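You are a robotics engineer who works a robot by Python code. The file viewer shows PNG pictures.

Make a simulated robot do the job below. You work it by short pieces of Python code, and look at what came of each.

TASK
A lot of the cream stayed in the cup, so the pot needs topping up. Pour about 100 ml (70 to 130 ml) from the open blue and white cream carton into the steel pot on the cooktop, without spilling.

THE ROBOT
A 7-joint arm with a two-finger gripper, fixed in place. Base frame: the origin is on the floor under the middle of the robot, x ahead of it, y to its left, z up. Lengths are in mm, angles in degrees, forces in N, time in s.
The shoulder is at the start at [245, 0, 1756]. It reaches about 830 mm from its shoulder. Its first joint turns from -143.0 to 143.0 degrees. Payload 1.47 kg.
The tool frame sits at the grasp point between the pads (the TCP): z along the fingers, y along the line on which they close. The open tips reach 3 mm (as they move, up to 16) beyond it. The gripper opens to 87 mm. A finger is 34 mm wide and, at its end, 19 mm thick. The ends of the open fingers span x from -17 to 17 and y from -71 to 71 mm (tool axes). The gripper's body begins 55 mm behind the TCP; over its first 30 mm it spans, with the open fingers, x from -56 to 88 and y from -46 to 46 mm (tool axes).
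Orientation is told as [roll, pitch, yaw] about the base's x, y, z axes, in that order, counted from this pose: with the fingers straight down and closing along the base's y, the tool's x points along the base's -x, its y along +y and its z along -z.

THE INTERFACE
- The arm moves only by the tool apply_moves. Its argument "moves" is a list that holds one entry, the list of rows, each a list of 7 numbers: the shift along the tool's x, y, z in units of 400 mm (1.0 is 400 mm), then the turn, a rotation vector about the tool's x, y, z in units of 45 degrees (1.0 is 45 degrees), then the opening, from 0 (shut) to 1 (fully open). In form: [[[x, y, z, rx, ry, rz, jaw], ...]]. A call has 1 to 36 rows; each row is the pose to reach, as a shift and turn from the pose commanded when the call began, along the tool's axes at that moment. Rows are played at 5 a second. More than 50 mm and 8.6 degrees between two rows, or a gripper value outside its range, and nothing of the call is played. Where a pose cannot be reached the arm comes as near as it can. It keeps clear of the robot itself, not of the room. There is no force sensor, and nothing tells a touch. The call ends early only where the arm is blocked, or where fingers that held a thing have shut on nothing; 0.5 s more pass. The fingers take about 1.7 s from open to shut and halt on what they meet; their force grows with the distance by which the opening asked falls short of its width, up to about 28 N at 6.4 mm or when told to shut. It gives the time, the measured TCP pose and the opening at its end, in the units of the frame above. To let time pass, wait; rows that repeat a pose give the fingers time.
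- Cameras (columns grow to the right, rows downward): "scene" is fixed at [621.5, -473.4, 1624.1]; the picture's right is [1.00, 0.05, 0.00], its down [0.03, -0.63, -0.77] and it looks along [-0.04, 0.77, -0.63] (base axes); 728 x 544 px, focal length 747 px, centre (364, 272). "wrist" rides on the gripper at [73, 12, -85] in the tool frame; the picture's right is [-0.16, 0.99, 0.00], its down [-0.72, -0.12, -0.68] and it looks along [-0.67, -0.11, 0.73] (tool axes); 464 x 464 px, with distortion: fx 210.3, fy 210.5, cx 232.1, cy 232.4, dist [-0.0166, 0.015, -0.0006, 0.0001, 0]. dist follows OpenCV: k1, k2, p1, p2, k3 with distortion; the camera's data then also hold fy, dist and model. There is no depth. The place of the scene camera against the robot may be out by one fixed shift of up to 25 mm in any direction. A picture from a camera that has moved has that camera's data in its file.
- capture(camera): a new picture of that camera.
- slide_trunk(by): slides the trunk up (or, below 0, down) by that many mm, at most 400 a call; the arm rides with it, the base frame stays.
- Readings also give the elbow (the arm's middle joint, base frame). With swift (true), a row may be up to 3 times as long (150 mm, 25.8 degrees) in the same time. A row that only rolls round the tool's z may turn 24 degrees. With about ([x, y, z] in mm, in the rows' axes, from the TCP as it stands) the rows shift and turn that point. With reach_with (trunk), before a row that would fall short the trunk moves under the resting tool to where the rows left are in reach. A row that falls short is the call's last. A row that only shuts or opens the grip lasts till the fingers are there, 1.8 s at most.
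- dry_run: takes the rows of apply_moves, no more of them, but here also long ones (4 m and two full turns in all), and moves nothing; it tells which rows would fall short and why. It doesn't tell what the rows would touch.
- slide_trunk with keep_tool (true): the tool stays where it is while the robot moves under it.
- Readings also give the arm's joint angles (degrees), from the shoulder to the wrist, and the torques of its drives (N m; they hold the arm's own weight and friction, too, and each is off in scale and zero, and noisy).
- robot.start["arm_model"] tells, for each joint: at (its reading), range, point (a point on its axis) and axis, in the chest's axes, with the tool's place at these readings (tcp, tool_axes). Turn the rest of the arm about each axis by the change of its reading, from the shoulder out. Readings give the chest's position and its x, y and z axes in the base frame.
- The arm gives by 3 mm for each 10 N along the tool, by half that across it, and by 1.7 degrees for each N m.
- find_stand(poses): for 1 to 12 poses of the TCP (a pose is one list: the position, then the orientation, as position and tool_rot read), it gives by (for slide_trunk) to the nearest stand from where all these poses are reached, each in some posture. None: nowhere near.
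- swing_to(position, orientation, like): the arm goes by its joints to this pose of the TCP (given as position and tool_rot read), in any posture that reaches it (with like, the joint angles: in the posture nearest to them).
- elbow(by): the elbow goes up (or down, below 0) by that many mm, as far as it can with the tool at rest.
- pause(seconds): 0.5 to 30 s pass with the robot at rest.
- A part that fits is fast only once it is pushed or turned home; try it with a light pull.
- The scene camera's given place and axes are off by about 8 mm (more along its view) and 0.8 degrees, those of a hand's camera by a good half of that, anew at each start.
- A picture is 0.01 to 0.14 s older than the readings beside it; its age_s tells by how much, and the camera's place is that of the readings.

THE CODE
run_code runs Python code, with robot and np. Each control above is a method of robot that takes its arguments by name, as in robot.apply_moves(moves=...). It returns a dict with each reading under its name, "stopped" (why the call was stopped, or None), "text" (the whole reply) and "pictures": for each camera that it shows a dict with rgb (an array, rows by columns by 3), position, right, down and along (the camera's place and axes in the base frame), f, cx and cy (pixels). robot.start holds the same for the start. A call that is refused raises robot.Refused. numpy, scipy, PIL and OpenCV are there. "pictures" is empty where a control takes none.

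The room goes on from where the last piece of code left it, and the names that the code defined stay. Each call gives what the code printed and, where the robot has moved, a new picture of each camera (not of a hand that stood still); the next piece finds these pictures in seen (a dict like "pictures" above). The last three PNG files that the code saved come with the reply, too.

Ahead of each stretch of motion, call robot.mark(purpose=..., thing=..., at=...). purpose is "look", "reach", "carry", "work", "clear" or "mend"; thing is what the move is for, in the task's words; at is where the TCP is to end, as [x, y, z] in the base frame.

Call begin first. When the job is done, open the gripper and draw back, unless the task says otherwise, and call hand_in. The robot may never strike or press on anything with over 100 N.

Request:
begin()

```text
The code runs in /workdir/runs/start0.
time_s: 0.0
position: [451.6, -121.3, 1305.1]
tool_rot: [0.0, -0.1, -0.1]
opening: 86.8
joint angles: [39.1, 4.7, 32.7, 36.5, 88.5, -39.3, 19.9]
joint torques: [0.2, 7.71, 0.2, 0.27, 0.03, -0.03, 0.03]
elbow: [303.1, -174.0, 1489.7]
trunk travel left (down, up): [-1046.0, 194.0]
chest position: [0.8, 0.8, 1670.5]
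chest axes: [[1.0, -0.0002, 0.0], [0.0002, 1.0, 0.0], [0.0, 0.0, 1.0]]
at 0 s; pictures: scene, wrist
```

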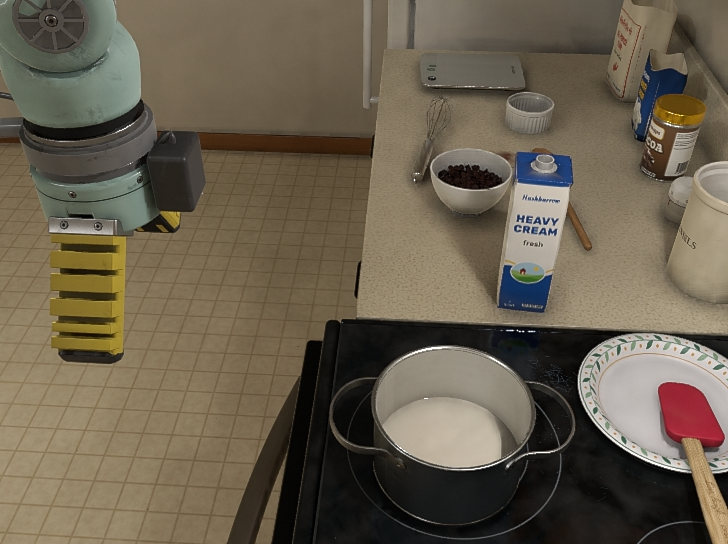

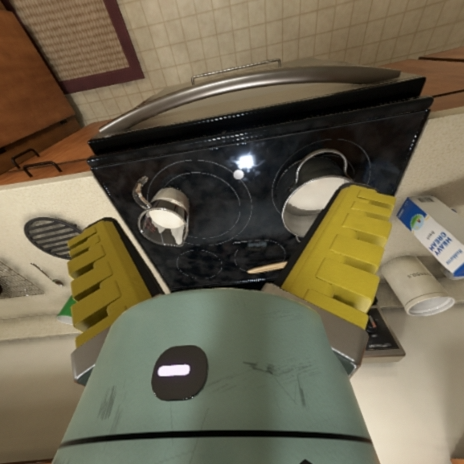

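```python
from PIL import Image
import cv2
s=robot.start
print(s.keys())
for k,v in s.items():
    if k not in('pictures','text'): print(k,v)
for c,p in s['pictures'].items():
    print(c,{k:v for k,v in p.items() if k!='rgb'})
def crop(p,box,sc,name):
    im=Image.fromarray(p['rgb'] if isinstance(p,dict) else p).crop(box)
    im=im.resize((int(im.width*sc),int(im.height*sc)),Image.BICUBIC); im.save(name)
crop(s['pictures']['scene'],(470,130,610,330),6,'a.png')
crop(s['pictures']['scene'],(310,320,590,544),4,'b.png')
crop(s['pictures']['wrist'],(232,100,464,340),5,'c.png')
```

```text
dict_keys(['stopped', 'text', 'time_s', 'position', 'tool_rot', 'opening', 'joint angles', 'joint torques', 'elbow', 'trunk travel left (down, up)', 'chest position', 'chest axes', 'pictures', 'arm_model'])
stopped None
time_s 0.0
position [451.6, -121.3, 1305.1]
tool_rot [0.0, -0.1, -0.1]
opening 86.8
joint angles [39.1, 4.7, 32.7, 36.5, 88.5, -39.3, 19.9]
joint torques [0.2, 7.71, 0.2, 0.27, 0.03, -0.03, 0.03]
elbow [303.1, -174.0, 1489.7]
trunk travel left (down, up) [-1046.0, 194.0]
chest position [0.8, 0.8, 1670.5]
chest axes [[1.0, -0.0002, 0.0], [0.0002, 1.0, 0.0], [0.0, 0.0, 1.0]]
arm_model {'at': [39.06, 4.67, 32.71, 36.54, 88.49, -39.35, 19.86], 'range': [[-141.0, 141.0], [-24.0, 37.0], [-36.0, 36.0], [-17.0, 37.0], [-164.0, 164.0], [-39.0, 39.0], [-172.0, 172.0]], 'point': [[245.0, 0.0, 85.0], [253.9, -7.2, -93.2], [254.2, -40.1, -177.1], [301.6, -175.3, -182.0], [340.6, -161.3, -159.9], [451.9, -121.1, -182.8], [451.9, -121.1, -242.8]], 'axis': [[0.0, 0.0, -1.0], [-1.8903, -2.3295, 0.0], [-1.5068, 1.2227, -0.4845], [-1.7325, -0.7364, 3.5293], [0.8304, 0.2991, 0.47], [1.0169, -2.8224, -0.0003], [0.0, 0.0001, -1.0]], 'slides': [False, False, False, False, False, False, False], 'tcp':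 [451.9, -121.1, -365.2], 'tool_axes': [[-1.0, 0.0009, 0.0], [0.0009, 1.0, 0.0001], [0.0, 0.0001, -1.0]]}
scene {'position': array([ 621.5, -473.4, 1624.1]), 'right': array([0.9986, 0.0534, 0.    ]), 'down': array([ 0.0338, -0.6317, -0.7745]), 'along': array([-0.0413,  0.7734, -0.6326]), 'f': 747.3, 'cx': 364.0, 'cy': 272.0, 'age_s': 0.084}
wrist {'position': array([ 377.3, -108.6, 1389.9]), 'right': array([1.600e-01, 9.872e-01, 6.000e-04]), 'down': array([ 0.7243, -0.1178,  0.6794]), 'along': array([ 0.6708, -0.1082, -0.7337]), 'f': 210.3, 'cx': 232.1, 'cy': 232.4, 'fy': 210.5, 'dist': array([-0.0166,  0.015 , -0.0006,  0.0001,  0.    ]), 'model': 'radial', 'age_s': 0.053}
at 0 s; pictures: a.png, b.png, c.png
```

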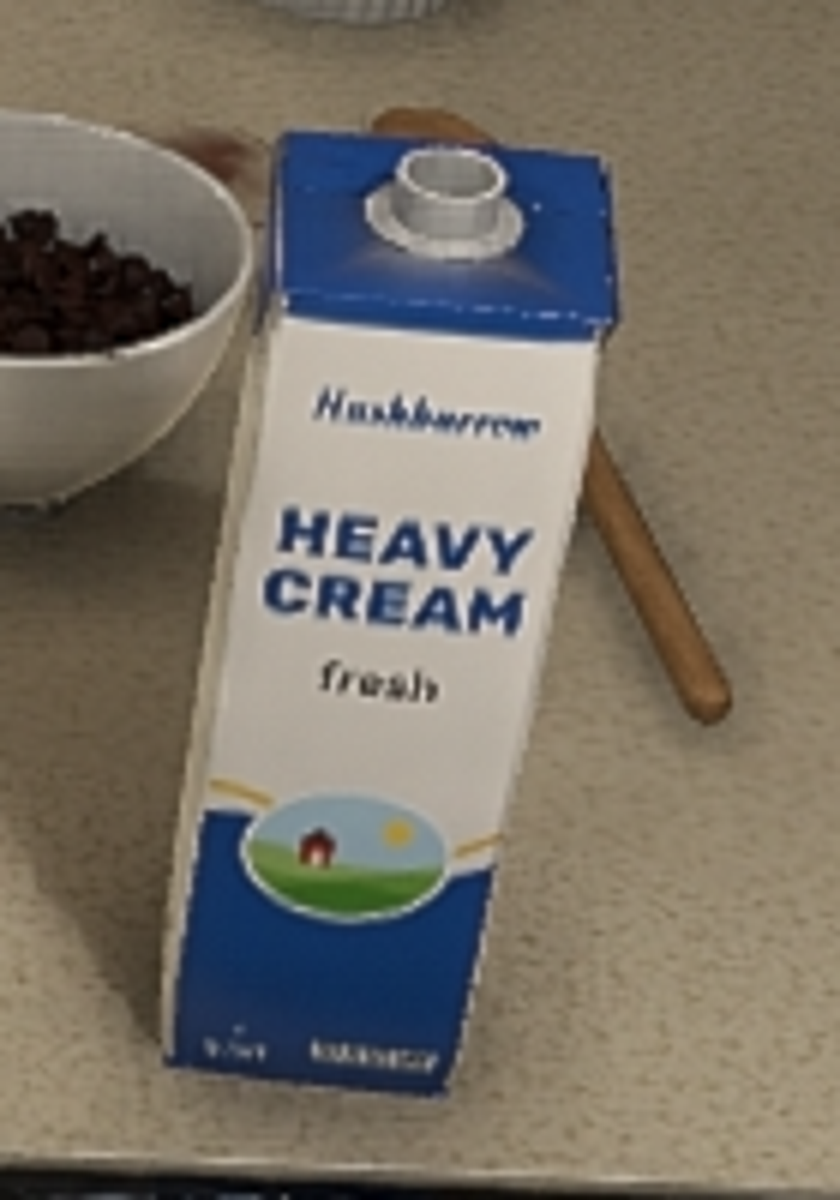

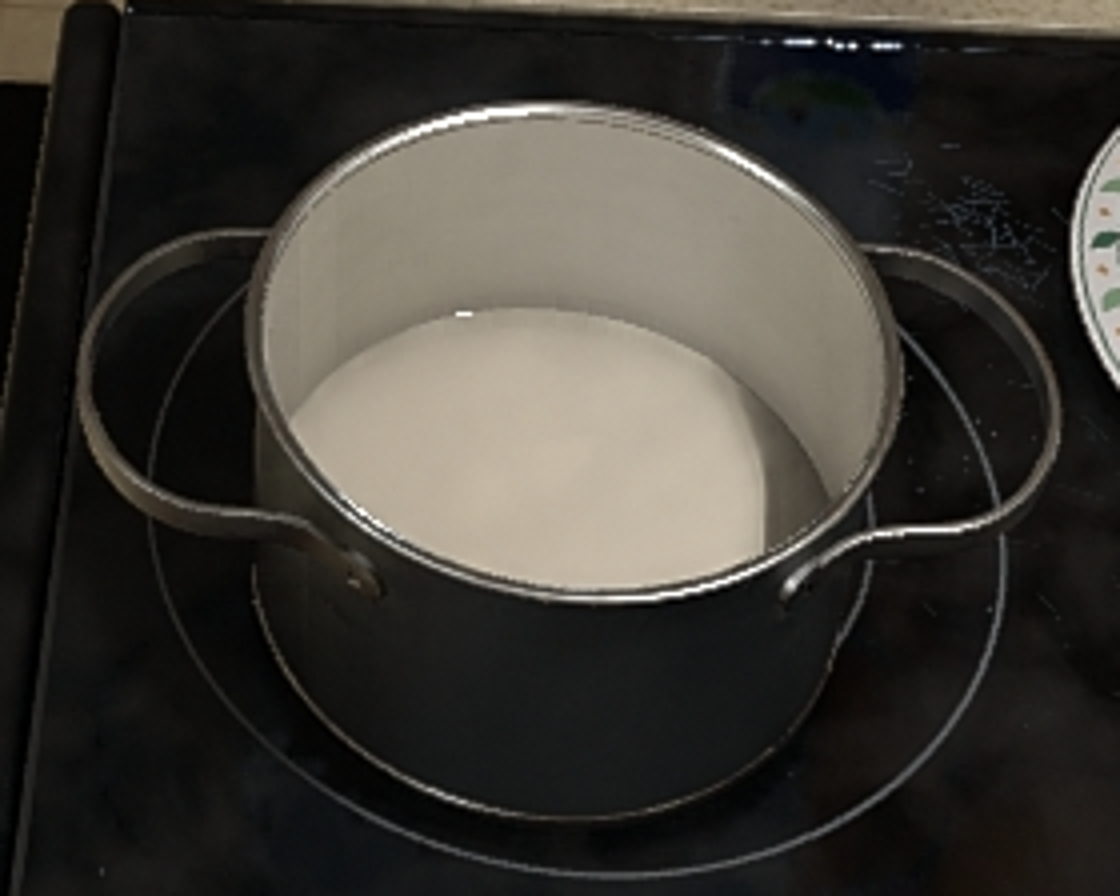

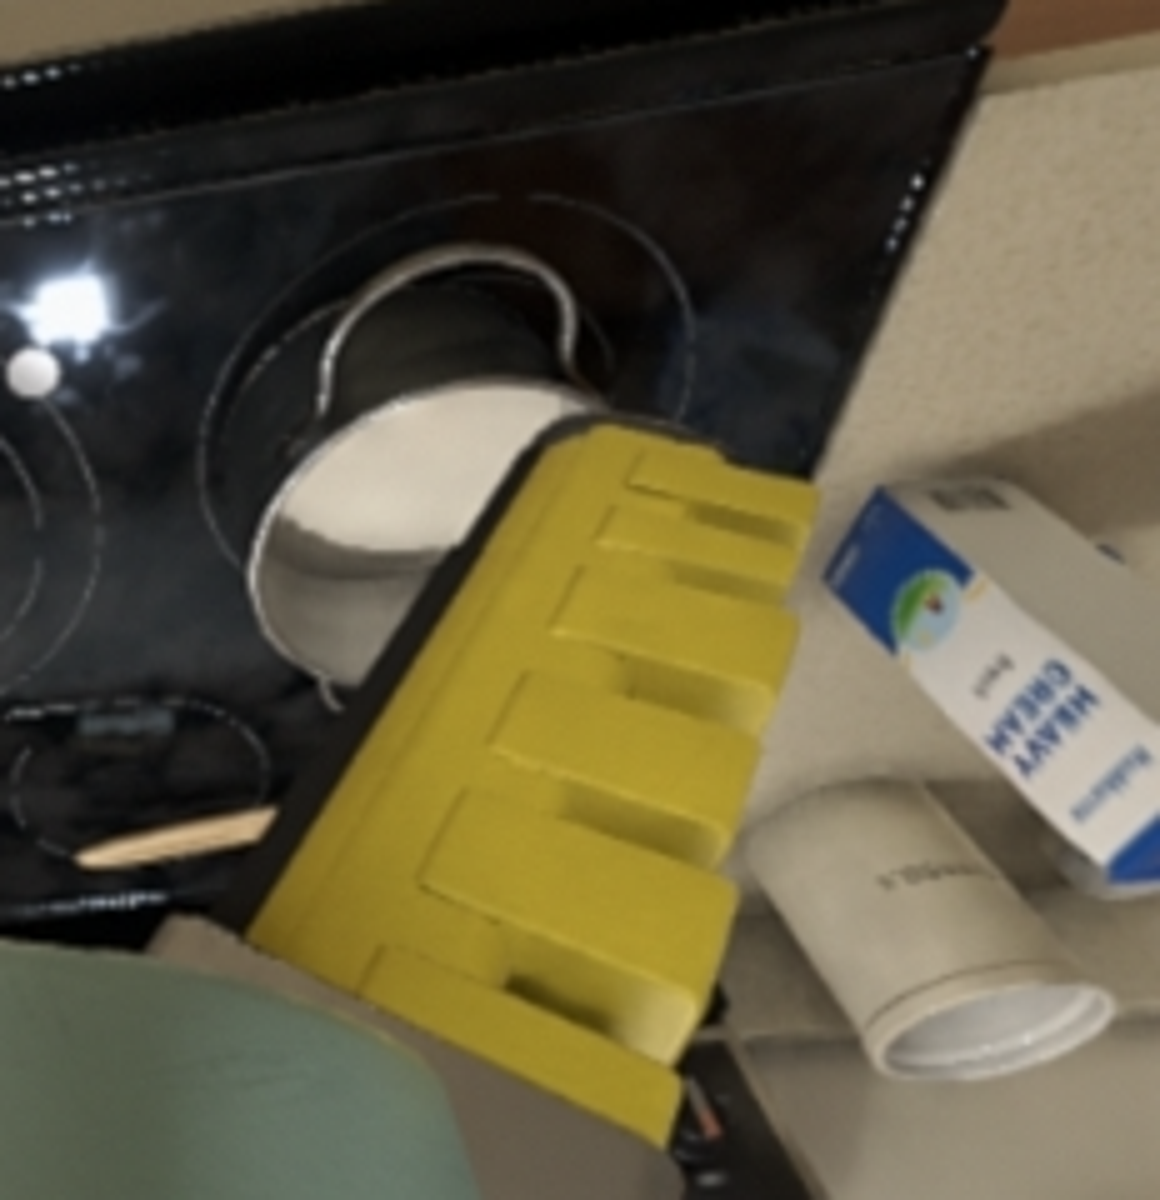

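```python
from scipy.spatial.transform import Rotation as Rot
from scipy.optimize import least_squares
np.set_printoptions(precision=2,suppress=True)
def ray(p,u,v):
    if 'dist' in p:
        K=np.array([[p['f'],0,p['cx']],[0,p['fy'],p['cy']],[0,0,1]])
        x,y=cv2.undistortPoints(np.array([[[u,v]]],float),K,np.array(p['dist']))[0,0]
    else:
        x,y=(u-p['cx'])/p['f'],(v-p['cy'])/p['f']
    d=np.array(p['right'])*x+np.array(p['down'])*y+np.array(p['along'])
    return np.array(p['position'],float),d/np.linalg.norm(d)
def proj(p,P):
    P=np.atleast_2d(P)-np.array(p['position'])
    z=P@p['along'];x=P@p['right']/z;y=P@p['down']/z
    if 'dist' in p:
        k1,k2,p1,p2,k3=p['dist'];r2=x*x+y*y;k=1+k1*r2+k2*r2**2+k3*r2**3
        x,y=x*k+2*p1*x*y+p2*(r2+2*x*x),y*k+p1*(r2+2*y*y)+2*p2*x*y
    return np.c_[x*p['f']+p['cx'],y*p.get('fy',p['f'])+p['cy']]
def tri(*obs):
    A=np.zeros((3,3));b=np.zeros(3);rs=[ray(*o) for o in obs]
    for o,d in rs:
        M=np.eye(3)-np.outer(d,d);A+=M;b+=M@o
    X=np.linalg.solve(A,b)
    return X,[round(float(np.linalg.norm(np.cross(X-o,d))),1) for o,d in rs]
def onz(p,u,v,z):
    o,d=ray(p,u,v);return o+d*(z-o[2])/d[2]
S0=s['pictures']['scene'];W0=s['pictures']['wrist']
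print('BL',tri((S0,498.3,307.2),(W0,408.4,197.4)))
print('BR',tri((S0,544.5,312.8),(W0,396.4,215.6)))
print('TRw',tri((S0,569.7,187.2),(W0,453.4,273.2)))
print('house',tri((S0,470+318/6,130+848/6),(W0,232+935/5,100+604/5)))
print('stove corner',tri((S0,341,321),(W0,232+985/5,100+50/5)))
print('handle',tri((S0,330.5,415),(W0,232+465/5,100+250/5)))
```

```text
BL (array([767.04, 315.8 , 914.96]), [6.3, 6.3])
BR (array([830.91, 309.01, 913.04]), [6.7, 6.7])
TRw (array([ 833.37,  316.81, 1115.79]), [6.5, 6.5])
house (array([792.17, 311.66, 983.61]), [7.0, 7.0])
stove corner (array([547.52, 264.16, 924.6 ]), [7.5, 7.5])
handle (array([ 556.55,   39.36, 1003.77]), [3.4, 3.4])
at 0 s; pictures: none, as the robot has not moved
```

```python
R0=np.diag([-1.,1,-1])
def rpy2R(r): return Rot.from_euler('xyz',r,degrees=True).as_matrix()@R0
import warnings; warnings.filterwarnings('ignore')
def R2rpy(R): return Rot.from_matrix(R@R0.T).as_euler('xyz',degrees=True)
def Rax(a,d): return Rot.from_rotvec(np.array(a,float)/np.linalg.norm(a)*np.radians(d)).as_matrix()
for n,uv in dict(BL=(498.3,307.2),BR=(544.5,312.8),bowl=(470,207),spoon=(588,248),crock=(700,290),cnt=(357,315),cnt2=(384,50)).items(): print(n,onz(S0,*uv,914))
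for n,uv in dict(FL=(275,296),FR=(617,322),BRt=(606,160),BLt=(284,133),fl=(445,218)).items(): print(n,onz(S0,470+uv[0]/6,130+uv[1]/6,1122))
rim=np.array([(560,102),(420,125),(300,197),(247,320),(275,440),(380,545),(590,603),(760,570),(870,480),(903,370),(850,235),(720,137)])/4+[310,320]
def fitc(P):
    A=np.c_[2*P[:,:2],np.ones(len(P))];x=np.linalg.lstsq(A,(P[:,:2]**2).sum(1),rcond=None)[0]
    r=np.sqrt(x[2]+x[0]**2+x[1]**2);return x[:2],r,np.std(np.linalg.norm(P[:,:2]-x[:2],axis=1))
for z in (1000,1010,1020,1030): print(z,fitc(np.array([onz(S0,*q,z) for q in rim])))
bot=np.array([(255,590),(290,690),(400,780),(580,820),(750,765),(835,660),(870,560)])/4+[310,320]
for z in (920,925,930): print('bot',z,fitc(np.array([onz(S0,*q,z) for q in bot])))
rw=np.array([(250,585),(275,500),(350,425),(480,378),(580,392),(275,650),(320,680)])/5+[232,100]
for z in (1010,1020,1030): print('w',z,fitc(np.array([onz(W0,*q,z) for q in rw])))
Rup=np.array([[0,0,1],[0,-1,0],[1,0,0.]]).T
Rdn=np.array([[0,0,-1],[0,1,0],[1,0,0.]]).T
for nm,Rg in(('up',Rup),('dn',Rdn)):
    Rg=Rax([0,0,1],-6)@Rg
    poses=[[680,355,1030,*R2rpy(Rg)],[800,345,1014,*R2rpy(Rg)],[700,200,1090,*R2rpy(Rax([1,0,0],60)@Rg)],[700,190,1090,*R2rpy(Rax([1,0,0],95)@Rg)]]
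    print(nm,np.array(poses));print(robot.find_stand(poses=[list(map(float,p)) for p in poses])['text'])
```

```text
BL [769.82 326.02 914.  ]
BR [833.77 317.64 914.  ]
bowl [743.87 576.76 914.  ]
spoon [921.72 472.69 914.  ]
crock [1066.91  379.47  914.  ]
cnt [570.42 298.97 914.  ]
cnt2 [ 578.08 1224.56  914.  ]
FL [ 768.79  333.78 1122.  ]
FR [ 838.43  327.46 1122.  ]
BRt [ 846.67  393.35 1122.  ]
BLt [ 777.71  401.27 1122.  ]
fl [ 808.36  367.06 1122.  ]
1000 (array([689.29,  69.94]), np.float64(88.38295646970136), np.float64(0.6491060356029039))
1010 (array([688.2 ,  61.24]), np.float64(86.96678988630542), np.float64(0.638705362063492))
1020 (array([687.12,  52.53]), np.float64(85.55062330291358), np.float64(0.6283046885241907))
1030 (array([686.03,  43.82]), np.float64(84.13445671951595), np.float64(0.6179040149849281))
bot 920 (array([688.39,  60.54]), np.float64(88.10781010129081), np.float64(2.0723771767594394))
bot 925 (array([687.91,  56.75]), np.float64(87.48213327910607), np.float64(2.0576606792678116))
bot 930 (array([687.44,  52.96]), np.float64(86.85645645691132), np.float64(2.042944181776279))
w 1010 (array([692.18,  43.61]), np.float64(87.44465472855741), np.float64(0.4261597721092331))
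w 1020 (array([683.9,  39.6]), np.float64(85.14287387232785), np.float64(0.4149420892424077))
w 1030 (array([675.61,  35.59]), np.float64(82.84109301607661), np.float64(0.4037244063756776))
up [[ 680.  355. 1030. -174.   90.    0.]
 [ 800.  345. 1014. -174.   90.    0.]
 [ 700.  200. 1090.  -84.   30.   90.]
 [ 700.  190. 1090.  -84.   -5.   90.]]
by: -700.0
dn [[ 680.  355. 1030.   -6.  -90.    0.]
 [ 800.  345. 1014.   -6.  -90.    0.]
 [ 700.  200. 1090.   84.  -30.  -90.]
 [ 700.  190. 1090.   84.    5.  -90.]]
by: -700.0
at 0 s; pictures: scene, wrist
```

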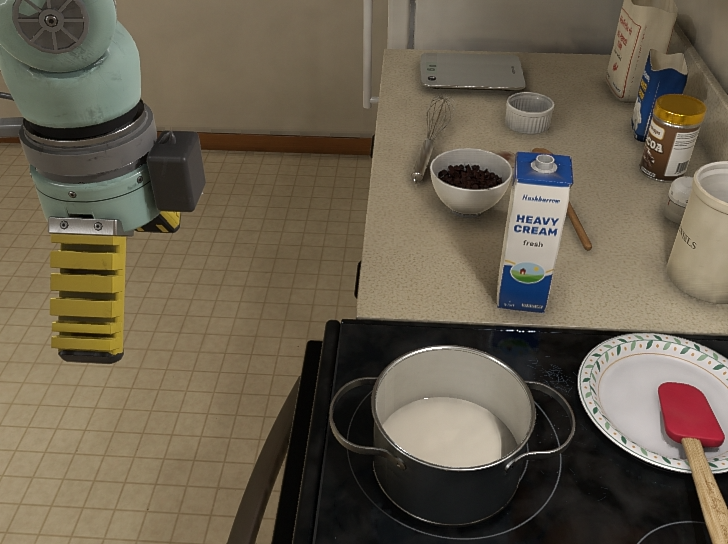

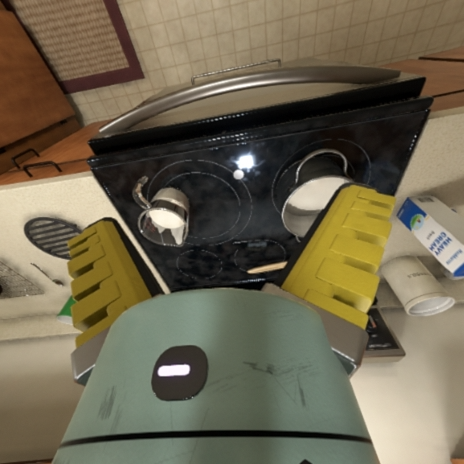

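```python
am=s['arm_model'];q0=np.array(am['at']);rng=np.array(am['range'])
def fk(q,cz=0.,pts=False):
    # local frame: z along the arm
    R=np.diag([1.,-1,-1]);p=np.array([245.,0,cz+85]);P=[p.copy()];ax=[]
    def rot(a,d):
        nonlocal R
        c,sn=np.cos(np.radians(d)),np.sin(np.radians(d))
        M={'x':[[1,0,0],[0,c,-sn],[0,sn,c]],'y':[[c,0,sn],[0,1,0],[-sn,0,c]],'z':[[c,-sn,0],[sn,c,0],[0,0,1]]}[a]
        R=R@np.array(M)
    def go(l):
        nonlocal p
        p=p+R[:,2]*l;P.append(p.copy())
    rot('z',q[0]);go(85)
    for i in range(3): rot('y',q[1]);go(47)
    ax.append(R[:,1])
    for i in range(2): rot('x',-q[2]);go(47)
    ax.append(-R[:,0])
    for i in range(4): rot('y',q[3]) if J4=='y' else rot('x',-q[3]);go(47)
    ax.append(R[:,1])
    rot('z',q[4]);go(47)
    for i in range(3): rot('y',q[5]);go(47 if i<2 else 60)
    ax.append(R[:,1])
    rot('z',q[6]+OFF7);go(122.4)
    return (p,R,np.array(P),ax) if pts else (p,R)
J4='y';OFF7=0
p,R,P,ax=fk(q0,pts=True);print(P,R,np.array(ax),sep='\n')
print(np.array(am['axis'])/np.linalg.norm(am['axis'],axis=1)[:,None])
```

```text
[[ 245.      0.     85.  ]
 [ 245.      0.      0.  ]
 [ 247.97   -2.41  -46.84]
 [ 253.89   -7.22  -93.22]
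 [ 262.73  -14.39 -138.82]
 [ 254.16  -40.14 -177.19]
 [ 230.9   -76.31 -196.16]
 [ 233.3  -122.48 -204.63]
 [ 260.41 -160.5  -199.26]
 [ 301.57 -175.42 -182.18]
 [ 340.6  -161.38 -160.08]
 [ 379.64 -147.34 -137.99]
 [ 423.   -131.73 -147.21]
 [ 451.03 -121.62 -183.56]
 [ 451.01 -121.61 -243.56]
 [ 450.96 -121.57 -365.96]]
[[ 1. -0. -0.]
 [-0. -1.  0.]
 [-0. -0. -1.]]
[[-0.63 -0.78  0.  ]
 [-0.75  0.61 -0.24]
 [-0.43 -0.18  0.88]
 [ 0.34 -0.94 -0.  ]]
[[ 0.    0.   -1.  ]
 [-0.63 -0.78  0.  ]
 [-0.75  0.61 -0.24]
 [-0.43 -0.18  0.88]
 [ 0.83  0.3   0.47]
 [ 0.34 -0.94 -0.  ]
 [ 0.    0.   -1.  ]]
at 0 s; pictures: none, as the robot has not moved
```

```python
OFF7=180
def ik(p,R,cz,qi,w=0.02):
    def f(q):
        a,b=fk(q,cz)
        return np.r_[a-p,200*Rot.from_matrix(b@R.T).as_rotvec(),w*(q-qi)*[1,3,2,4,1,3,1]/10]
    r=least_squares(f,np.clip(qi,rng[:,0]+.01,rng[:,1]-.01),bounds=(rng[:,0],rng[:,1]),max_nfev=60)
    return r.x,np.linalg.norm(r.fun[:6])
rs=np.random.RandomState(0)
import time;t=time.time()
for cz in (1020,970,920,870):
  for nm,Rg in(('up',Rup),):
    Rg=Rax([0,0,1],-6)@Rg
    sols=[];best=1e9
    for i in range(12):
        qi=rs.uniform(rng[:,0],rng[:,1])*0.7;qi[0]=rs.uniform(-90,0);qi[1]=25
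        q,e=ik(np.array([803,345,1014.]),Rg,cz,qi);best=min(best,e)
        if e<1: sols.append(q)
    print(cz,nm,best)
    for q in sols[:6]: print(q,fk(q,cz,True)[2][[5,7,9,11]].round().tolist())
print(time.time()-t)
```

```text
1020 up 0.00023216059814986146
[ -47.89   31.89   -0.57    0.82  -83.68  -18.51 -100.88] [[352.0, 119.0, 969.0], [414.0, 190.0, 979.0], [475.0, 260.0, 991.0], [536.0, 330.0, 1006.0]]
[-52.19  32.37   2.41   0.06 -85.18 -17.89 -99.11] [[345.0, 126.0, 972.0], [408.0, 194.0, 984.0], [472.0, 263.0, 995.0], [535.0, 332.0, 1007.0]]
[-46.97  31.86  -1.21   0.87  96.43  18.63  79.04] [[354.0, 118.0, 968.0], [415.0, 189.0, 978.0], [475.0, 260.0, 991.0], [536.0, 330.0, 1006.0]]
[ -42.75   31.99   -4.13    0.68  -83.59  -19.17 -100.24] [[361.0, 111.0, 969.0], [419.0, 184.0, 980.0], [478.0, 257.0, 992.0], [536.0, 329.0, 1006.0]]
[-39.22  32.54  -6.57  -0.15  95.91  19.57  82.01] [[366.0, 106.0, 973.0], [423.0, 180.0, 985.0], [480.0, 254.0, 997.0], [537.0, 328.0, 1008.0]]
[-53.69  32.75   3.46  -0.54 -86.41 -17.66 -97.58] [[343.0, 128.0, 974.0], [407.0, 196.0, 987.0], [471.0, 264.0, 999.0], [535.0, 332.0, 1009.0]]
970 up 2.405035445540258
920 up 10.55796696240428
870 up 24.374179262889687
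1.9777066707611084
at 0 s; pictures: none, as the robot has not moved
```

```python
Rg=Rax([0,0,1],-6)@Rup
qg=np.array([-47.89,31.89,-0.57,0.82,96,18.5,79.])
for cz in (1220,1170,1140,1110,1080,1050,1020,990):
    out=[]
    for pit in (0,10,20):
        Rr=Rax([0,0,1],-6)@Rax([0,1,0],pit)@Rup
        q,e=ik(np.array([850,341,1014.]),Rr,cz,qg)
        lo,hi=740,860
        for _ in range(7):
            m=(lo+hi)/2;q,e=ik(np.array([m,345-(m-803)*.105,1014.]),Rr,cz,qg)
            if e<0.3: lo=m
            else: hi=m
        out.append(round(lo))
    print(cz,out)
def fs(ps): return robot.find_stand(poses=[[*map(float,p),*map(float,R2rpy(R))] for p,R in ps])['text']
print(fs([([800,345,1014],Rg)]))
print(fs([([680,355,1030],Rg)]))
print(fs([([700,200,1090],Rax([1,0,0],60)@Rg)]))
print(fs([([700,200,1090],Rax([1,0,0],95)@Rg)]))
```

```text
1220 [755, 773, 778]
1170 [782, 792, 791]
1140 [793, 799, 794]
1110 [801, 804, 795]
1080 [807, 805, 792]
1050 [808, 803, 787]
1020 [807, 798, 778]
990 [803, 790, 765]
by: -700.0
by: -500.0
by: -300.0
by: -300.0
at 0 s; pictures: scene, wrist
```

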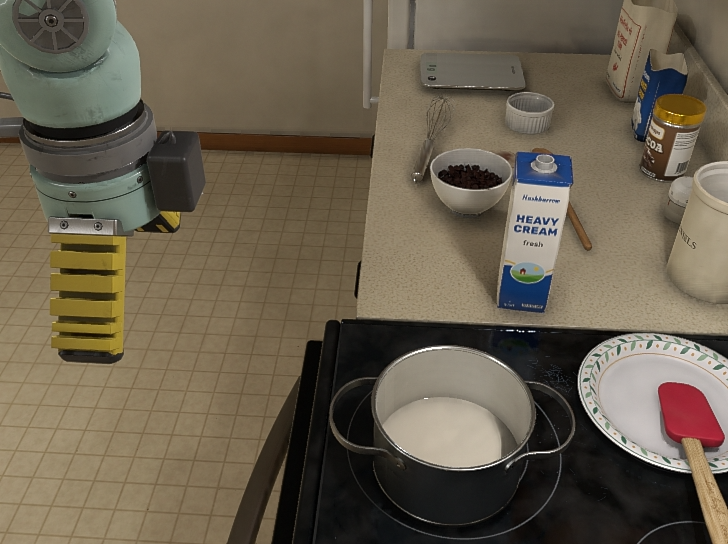

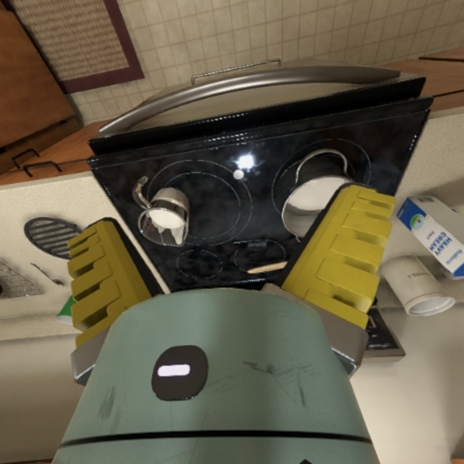

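```python
Rg=Rax([0,0,1],-5)@Rup
for P1 in ([600,350,1340],[590,350,1330],[620,360,1380]):
  for qi in ([-30,15,-5,5,-60,-25,-100],[-70,15,10,5,-60,-25,-100],[-60,10,0,8,-60,-25,-100]):
    q,e=ik(np.array(P1,float),Rg,1670.5,np.array(qi,float));print(P1,q,round(e,2))
q1,e=ik(np.array([610,360,1370.]),Rg,1670.5,np.array([-60,15,0,5,-60,-25,-100.]));print(q1,e)
for a in np.linspace(0,1,11):
    p,R,P,_=fk(q0+(q1-q0)*a,1670.5,True);print(p.round(),R[:,2],P[:,0].max().round(),P[:,2].min().round())
def rows_to(p0,Rs,targets,jaw,about=None):
    rows=[]
    for i,(p,R) in enumerate(targets):
        j=jaw[i] if hasattr(jaw,'__len__') else jaw
        rows.append([*map(float,Rs.T@(np.array(p)-p0)/400),*map(float,np.degrees(Rot.from_matrix(Rs.T@R).as_rotvec())/45),float(j)])
    return [rows]
```

```text
[600, 350, 1340] [ -65.4    14.66   -4.17    5.35 -101.15  -26.63  -65.44] 0.0
[600, 350, 1340] [-83.87  15.04   6.07   4.58 -86.64 -25.83 -63.74] 0.0
[600, 350, 1340] [-75.87  14.72   1.66   5.42 -92.57 -26.2  -65.38] 0.0
[590, 350, 1330] [ -66.49   15.01   -4.3     4.15 -101.19  -27.3   -61.8 ] 0.0
[590, 350, 1330] [-83.06  15.4    4.69   3.51 -88.68 -26.41 -60.26] 0.0
[590, 350, 1330] [-76.07  15.06   0.91   4.24 -93.69 -26.79 -61.75] 0.0
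[620, 360, 1380] [-63.27  14.85  -4.34   7.85 -99.74 -25.43 -75.98] 0.0
[620, 360, 1380] [-84.96  15.14   8.68   6.9  -81.77 -24.88 -74.13] 0.0
[620, 360, 1380] [-75.1   14.88   2.82   7.92 -89.42 -25.19 -76.03] 0.0
[-76.83  14.8    2.95   7.34 -89.42 -25.67 -73.53] 0.00010247595120599935
[ 451. -122. 1305.] [-0.  0. -1.] 451.0 1305.0
[ 533. -147. 1320.] [ 0.2  -0.09 -0.98] 533.0 1320.0
[ 600. -159. 1333.] [ 0.33 -0.18 -0.93] 600.0 1333.0
[ 653. -156. 1337.] [ 0.39 -0.27 -0.88] 653.0 1337.0
[ 690. -137. 1331.] [ 0.41 -0.37 -0.84] 690.0 1331.0
[ 714. -101. 1323.] [ 0.42 -0.47 -0.78] 714.0 1323.0
[ 727.  -49. 1318.] [ 0.45 -0.57 -0.69] 727.0 1318.0
[ 729.   22. 1321.] [ 0.54 -0.64 -0.55] 729.0 1321.0
[ 719.  114. 1334.] [ 0.7  -0.61 -0.37] 719.0 1334.0
[ 685.  229. 1353.] [ 0.88 -0.43 -0.18] 685.0 1353.0
[ 610.  360. 1370.] [ 1.   -0.09 -0.  ] 610.0 1370.0
at 0 s; pictures: none, as the robot has not moved
```

```python
robot.mark(purpose='reach',thing='cream carton',at=[610,360,1370])
def show(r):
    print({k:r[k] for k in ('stopped','time_s','position','tool_rot','opening','joint angles','joint torques','elbow','chest position') if k in r})
try:
    r=robot.swing_to(position=[610,360,1370],orientation=list(map(float,R2rpy(Rg))),like=list(map(float,q1)));print(r['text'])
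except robot.Refused as e: print('refused',e)
```

```text
time_s: 5.5
position: [609.3, 360.6, 1369.7]
tool_rot: [59.2, 89.7, -125.9]
opening: 86.8
joint angles: [-79.4, 14.7, 4.4, 7.4, -87.0, -25.7, -74.0]
joint torques: [0.27, 13.75, 2.15, 5.13, -1.29, -0.36, 0.05]
elbow: [321.6, 240.3, 1413.4]
trunk travel left (down, up): [-1046.0, 194.0]
chest position: [0.8, 0.8, 1670.3]
chest axes: [[1.0, 0.0, 0.0], [0.0, 1.0, 0.0], [0.0, 0.0, 1.0]]
at 6 s; pictures: scene, wrist
```

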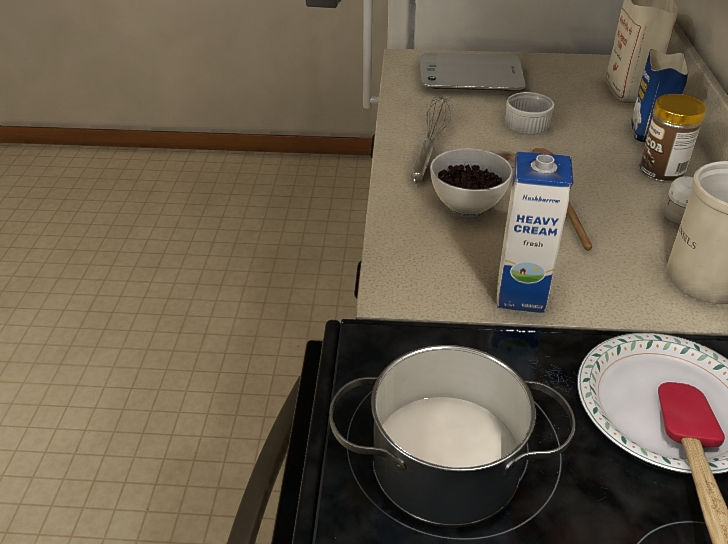

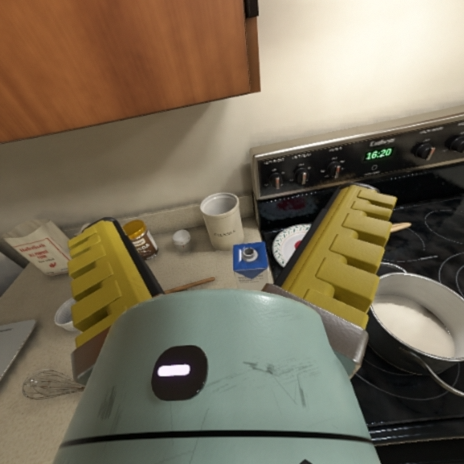

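```python
S1,W1=seen['scene'],seen['wrist'];r1=r
crop(W1,(215,225,285,295),14,'a.png')
crop(S1,(505,140,585,200),14,'b.png')
crop(W1,(354,250,464,410),7,'c.png')
print({k:v for k,v in W1.items() if k!='rgb'})
```

```text
{'position': array([ 523.5,  355.9, 1444.9]), 'right': array([-0.09, -0.98, -0.15]), 'down': array([-0.67,  0.17, -0.72]), 'along': array([ 0.74,  0.04, -0.67]), 'f': 210.3, 'cx': 232.1, 'cy': 232.4, 'fy': 210.5, 'dist': array([-0.02,  0.01, -0.  ,  0.  ,  0.  ]), 'model': 'radial', 'age_s': 0.034}
at 6 s; pictures: a.png, b.png, c.png
```

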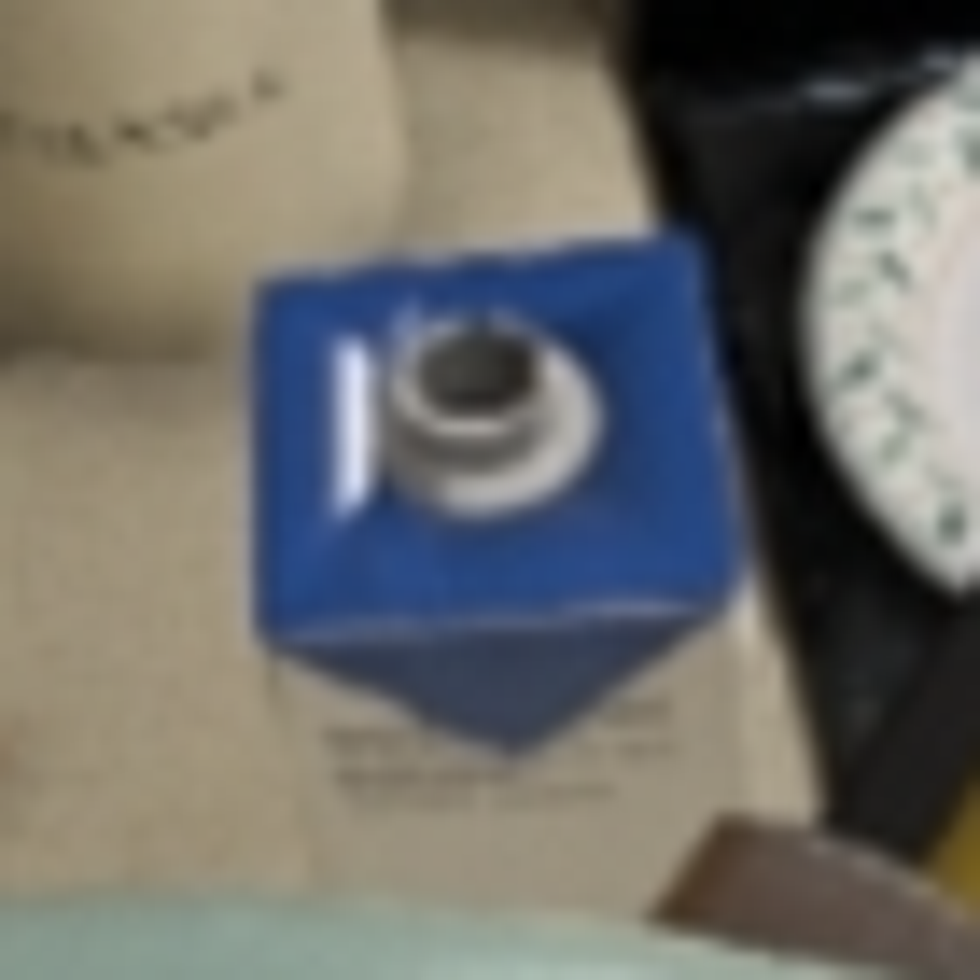

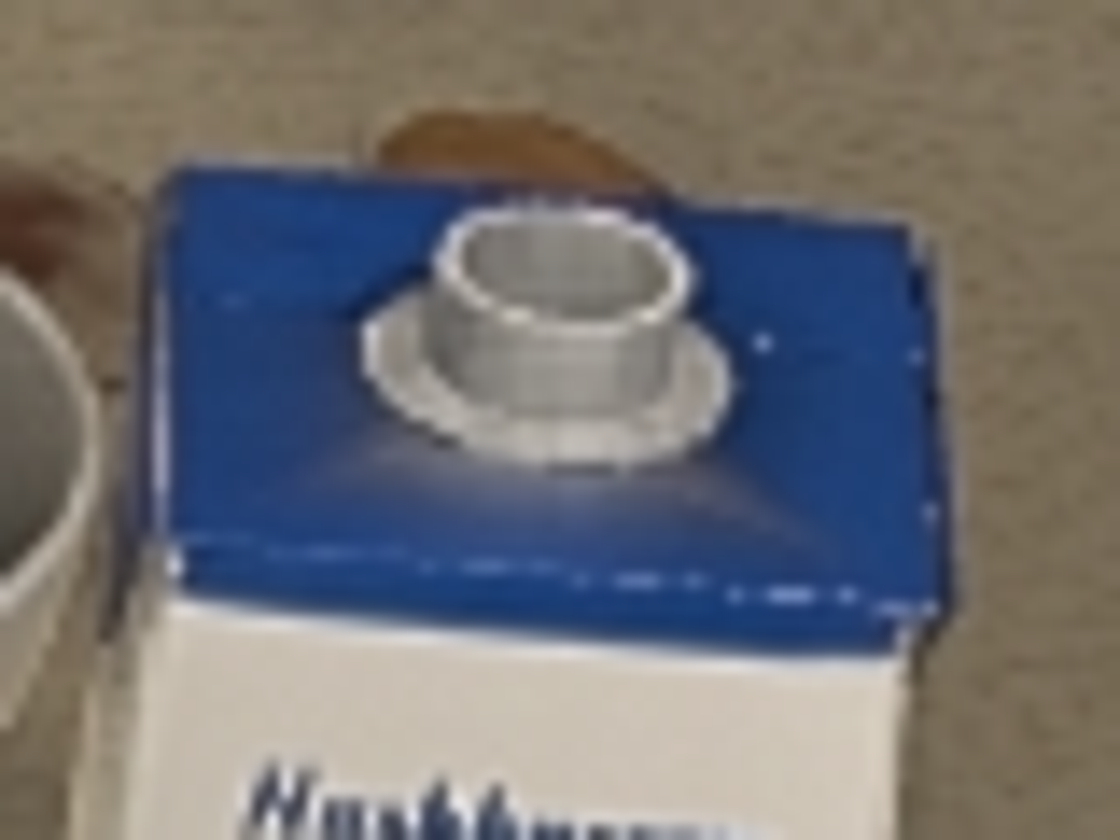

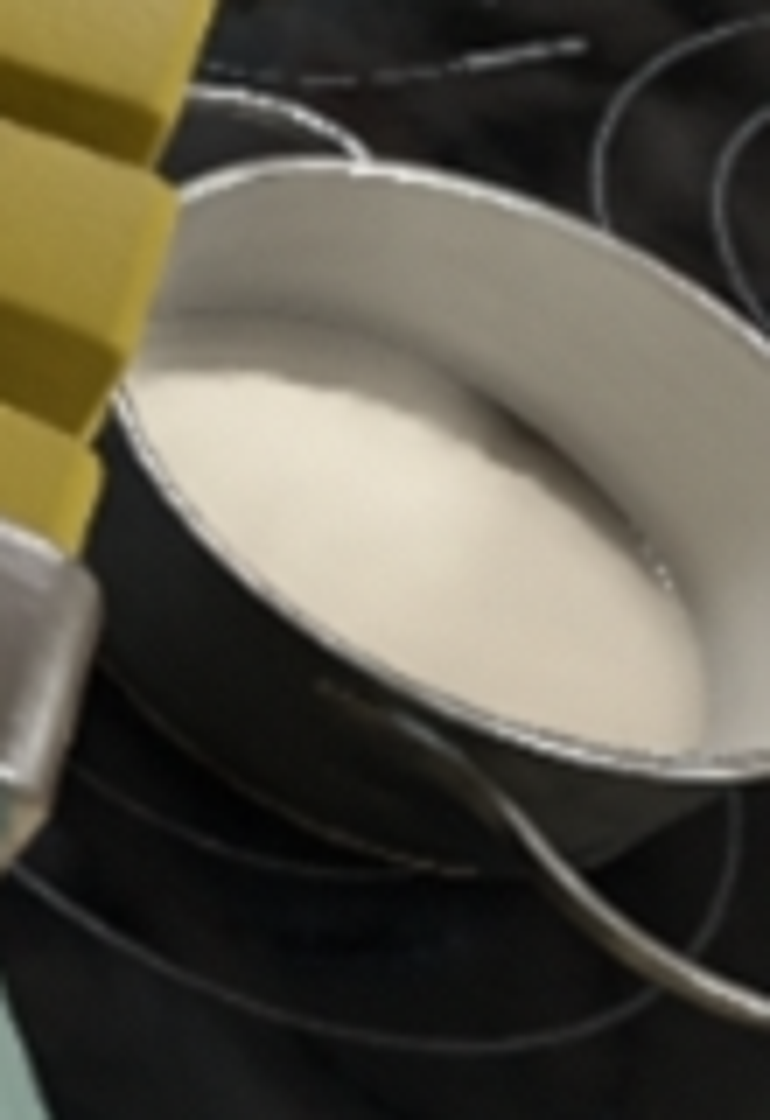

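```python
w=lambda x,y:(W1,215+x/14,225+y/14); sc=lambda x,y:(S1,505+x/14,140+y/14)
for n,a,b in (('spout',w(478,372),sc(562,265)),('FL',w(742,600),sc(160,540)),('FR',w(697,232),sc(935,608)),('BR',w(255,280),sc(918,232)),('BL',w(258,640),sc(172,168))):
    print(n,tri(a,b))
rw1=np.array([(185,195),(300,160),(450,178),(600,235),(760,345),(120,395),(200,530),(330,645),(520,740),(720,772)])/7+[354,250]
for z in (1000,1010,1020,1030): print('w1',z,fitc(np.array([onz(W1,*q,z) for q in rw1])))
robot.mark(purpose='reach',thing='cream carton',at=[610,360,1050])
r=robot.slide_trunk(by=-320);show(r)
```

```text
spout (array([ 800.22,  346.58, 1141.31]), [4.6, 4.6])
FL (array([ 763.09,  318.06, 1129.78]), [4.5, 4.5])
FR (array([ 829.71,  310.24, 1129.81]), [4.1, 4.1])
BR (array([ 838.6 ,  376.56, 1127.82]), [4.9, 4.9])
BL (array([ 770.58,  382.22, 1129.57]), [5.0, 5.0])
w1 1000 (array([693.67,  33.49]), np.float64(86.63084500171594), np.float64(0.6240770373168968))
w1 1010 (array([689.85,  40.74]), np.float64(84.68364686727362), np.float64(0.6100496820166825))
w1 1020 (array([686.02,  47.98]), np.float64(82.73644873283185), np.float64(0.5960223267163738))
w1 1030 (array([682.2 ,  55.23]), np.float64(80.78925059838626), np.float64(0.5819949714160707))
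{'stopped': None, 'time_s': 9.7, 'position': [609.3, 361.4, 1051.1], 'tool_rot': [39.2, 89.8, -145.9], 'opening': 86.8, 'joint angles': [-74.0, 14.7, 1.2, 7.7, -91.4, -25.8, -74.7], 'joint torques': [0.38, 13.93, 1.76, 4.41, -1.4, -0.51, 0.0], 'elbow': [322.6, 241.4, 1089.7], 'chest position': [0.7, -0.7, 1350.4]}
at 10 s; pictures: scene, wrist
```

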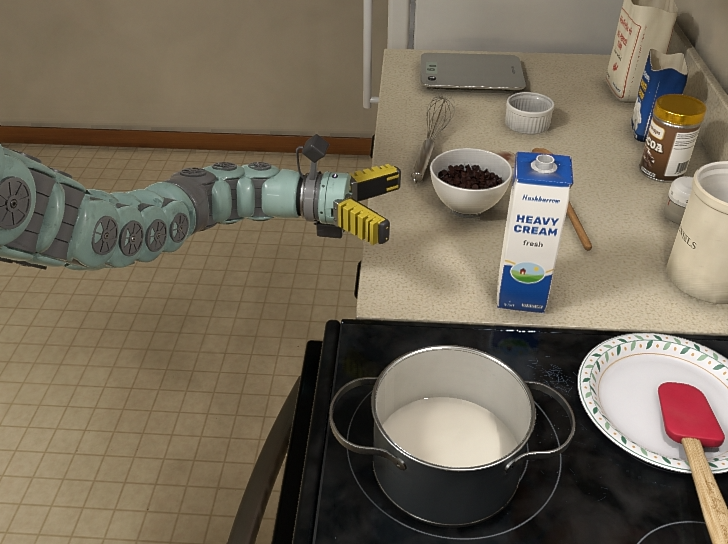

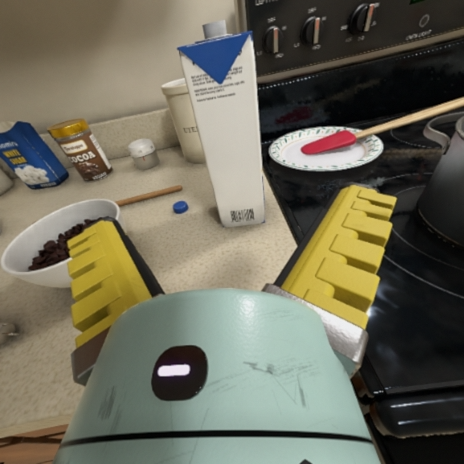

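```python
S2,W2=seen['scene'],seen['wrist'];r2=r
crop(W2,(165,10,285,100),9,'a.png')
crop(W2,(165,150,285,240),9,'b.png')
crop(S2,(285,125,415,255),8,'c.png')
```

```text
at 10 s; pictures: a.png, b.png, c.png
```

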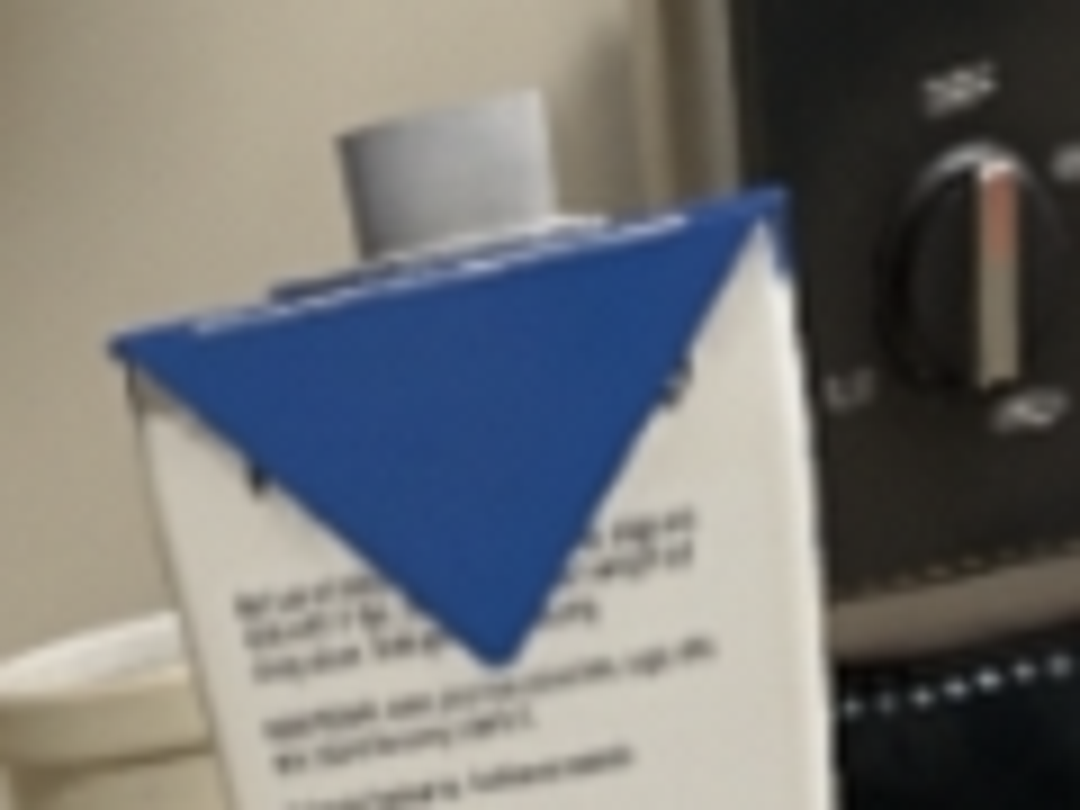

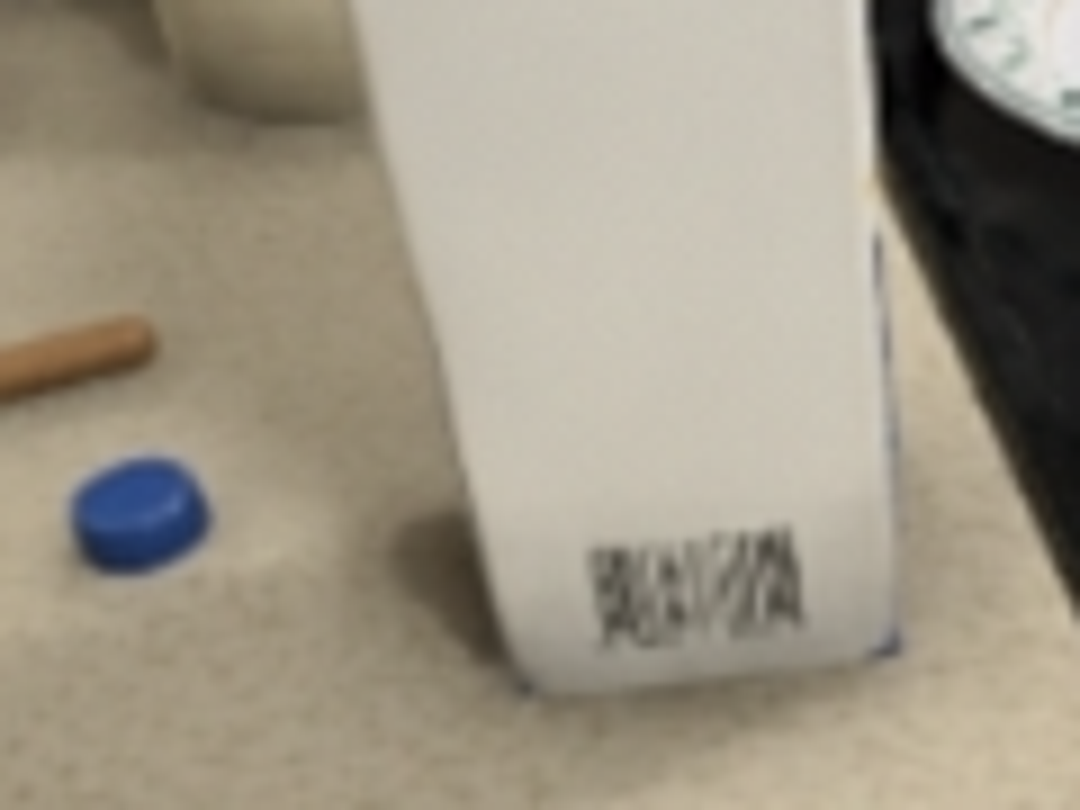

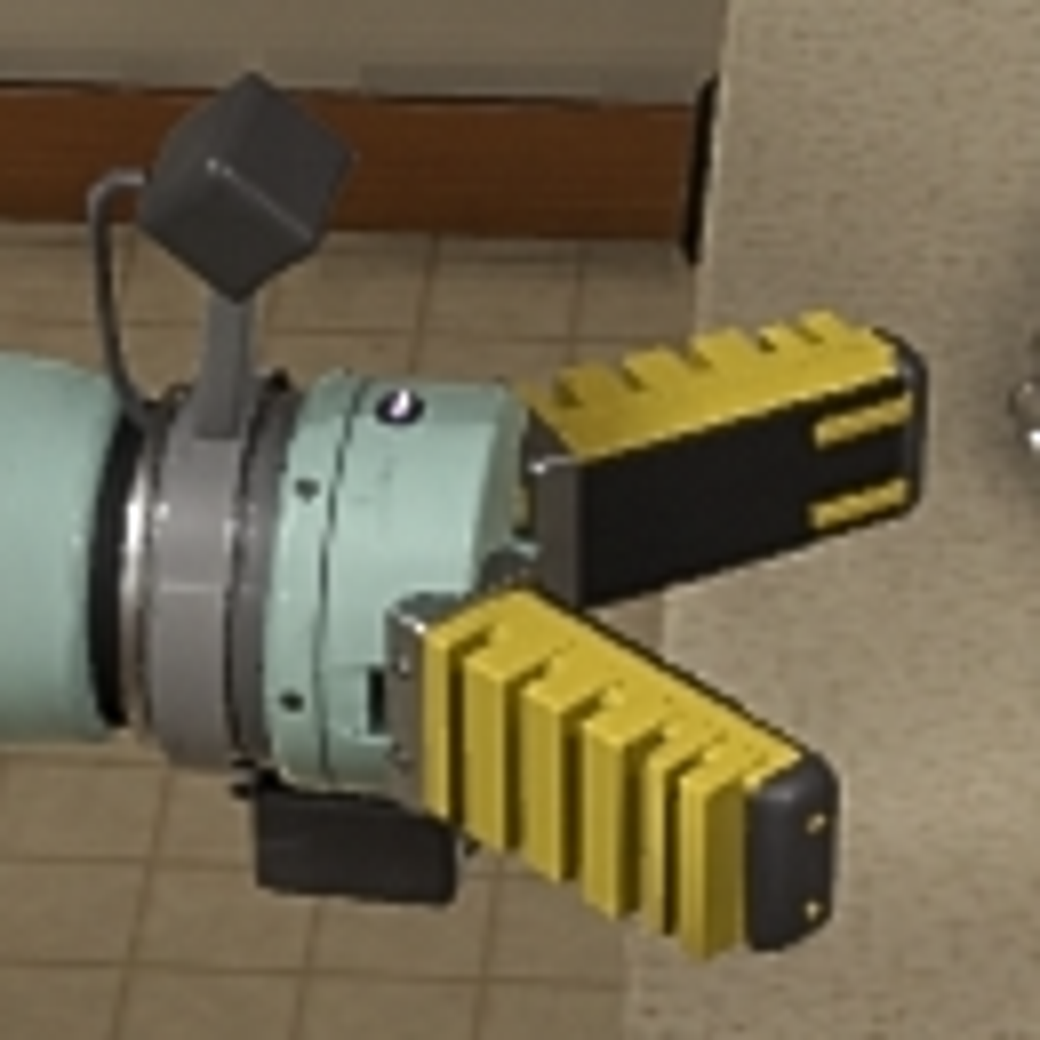

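```python
def pose(r): return np.array(r['position'],float),rpy2R(r['tool_rot'])
def rectify(W,r,xt=17,name='a.png',sc=6):
    p,R=pose(r)
    ys=np.arange(-90,90,1/sc);zs=np.arange(70,-70,-1/sc)
    Y,Z=np.meshgrid(ys,zs);P=p+np.stack([np.full(Y.shape,xt),Y,Z],-1).reshape(-1,3)@R.T
    uv=(proj(W,P)-0.5).reshape(*Y.shape,2).astype(np.float32)
    im=cv2.remap(W['rgb'],uv[...,0],uv[...,1],cv2.INTER_CUBIC).copy();g=im.copy()
    for y in range(-80,90,10): cv2.line(g,((y+90)*sc,0),((y+90)*sc,im.shape[0]),(255,0,0) if y==0 else (0,0,255),1);cv2.putText(g,str(y),((y+90)*sc,12),0,.45,(255,0,0),1)
    for z in range(-60,70,10): cv2.line(g,(0,(70-z)*sc),(im.shape[1],(70-z)*sc),(255,0,0) if z==0 else (0,0,255),1);cv2.putText(g,str(z),(0,(70-z)*sc),0,.45,(255,0,0),1)
    Image.fromarray(cv2.addWeighted(im,.5,g,.5,0)).save(name)
rectify(W2,r2)
w2=lambda x,y:(W2,165+x/9,10+y/9);w2b=lambda x,y:(W2,165+x/9,150+y/9)
print('spout',tri(w(478,372),w2(440,112)))
print('FL',tri(w(742,600),w2(788,188)));print('BL',tri(w(258,640),w2(108,342)));print('ear',tri(w(515,760),w2(500,668)))
print('botFL',tri((W0,408.4,197.4),w2b(900,655)),tri((S0,498.3,307.2),w2b(900,655)))
for z in (910,914,918):print(onz(*w2b(900,655),z),onz(*w2b(520,697),z))
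p,R=pose(r2)
print((proj(S2,p+np.array([[0,52,2],[0,-52,2],[73,12,-85]])@R.T)-[285,125])*8)
p,R=pose(s);print(proj(S0,p+np.array([[17,-55,2],[-17,-55,2]])@R.T))
```

```text
spout (array([ 800.63,  347.03, 1134.11]), [1.6, 1.6])
FL (array([ 762.9 ,  317.94, 1122.95]), [1.4, 1.4])
BL (array([ 769.67,  383.02, 1122.52]), [1.5, 1.5])
ear (array([ 765.21,  351.01, 1091.64]), [1.3, 1.3])
botFL (array([771.14, 317.81, 904.13]), [0.6, 0.6]) (array([766.56, 321.08, 914.  ]), [4.3, 4.3])
[765.33 318.94 910.  ] [771.83 383.86 910.  ]
[760.8  319.67 914.  ] [767.17 383.37 914.  ]
[756.26 320.41 918.  ] [762.51 382.88 918.  ]
[[798.63 859.26]
 [870.13 513.02]
 [301.37 300.8 ]]
[[ 74.2  364.64]
 [131.   366.9 ]]
at 10 s; pictures: a.png
```

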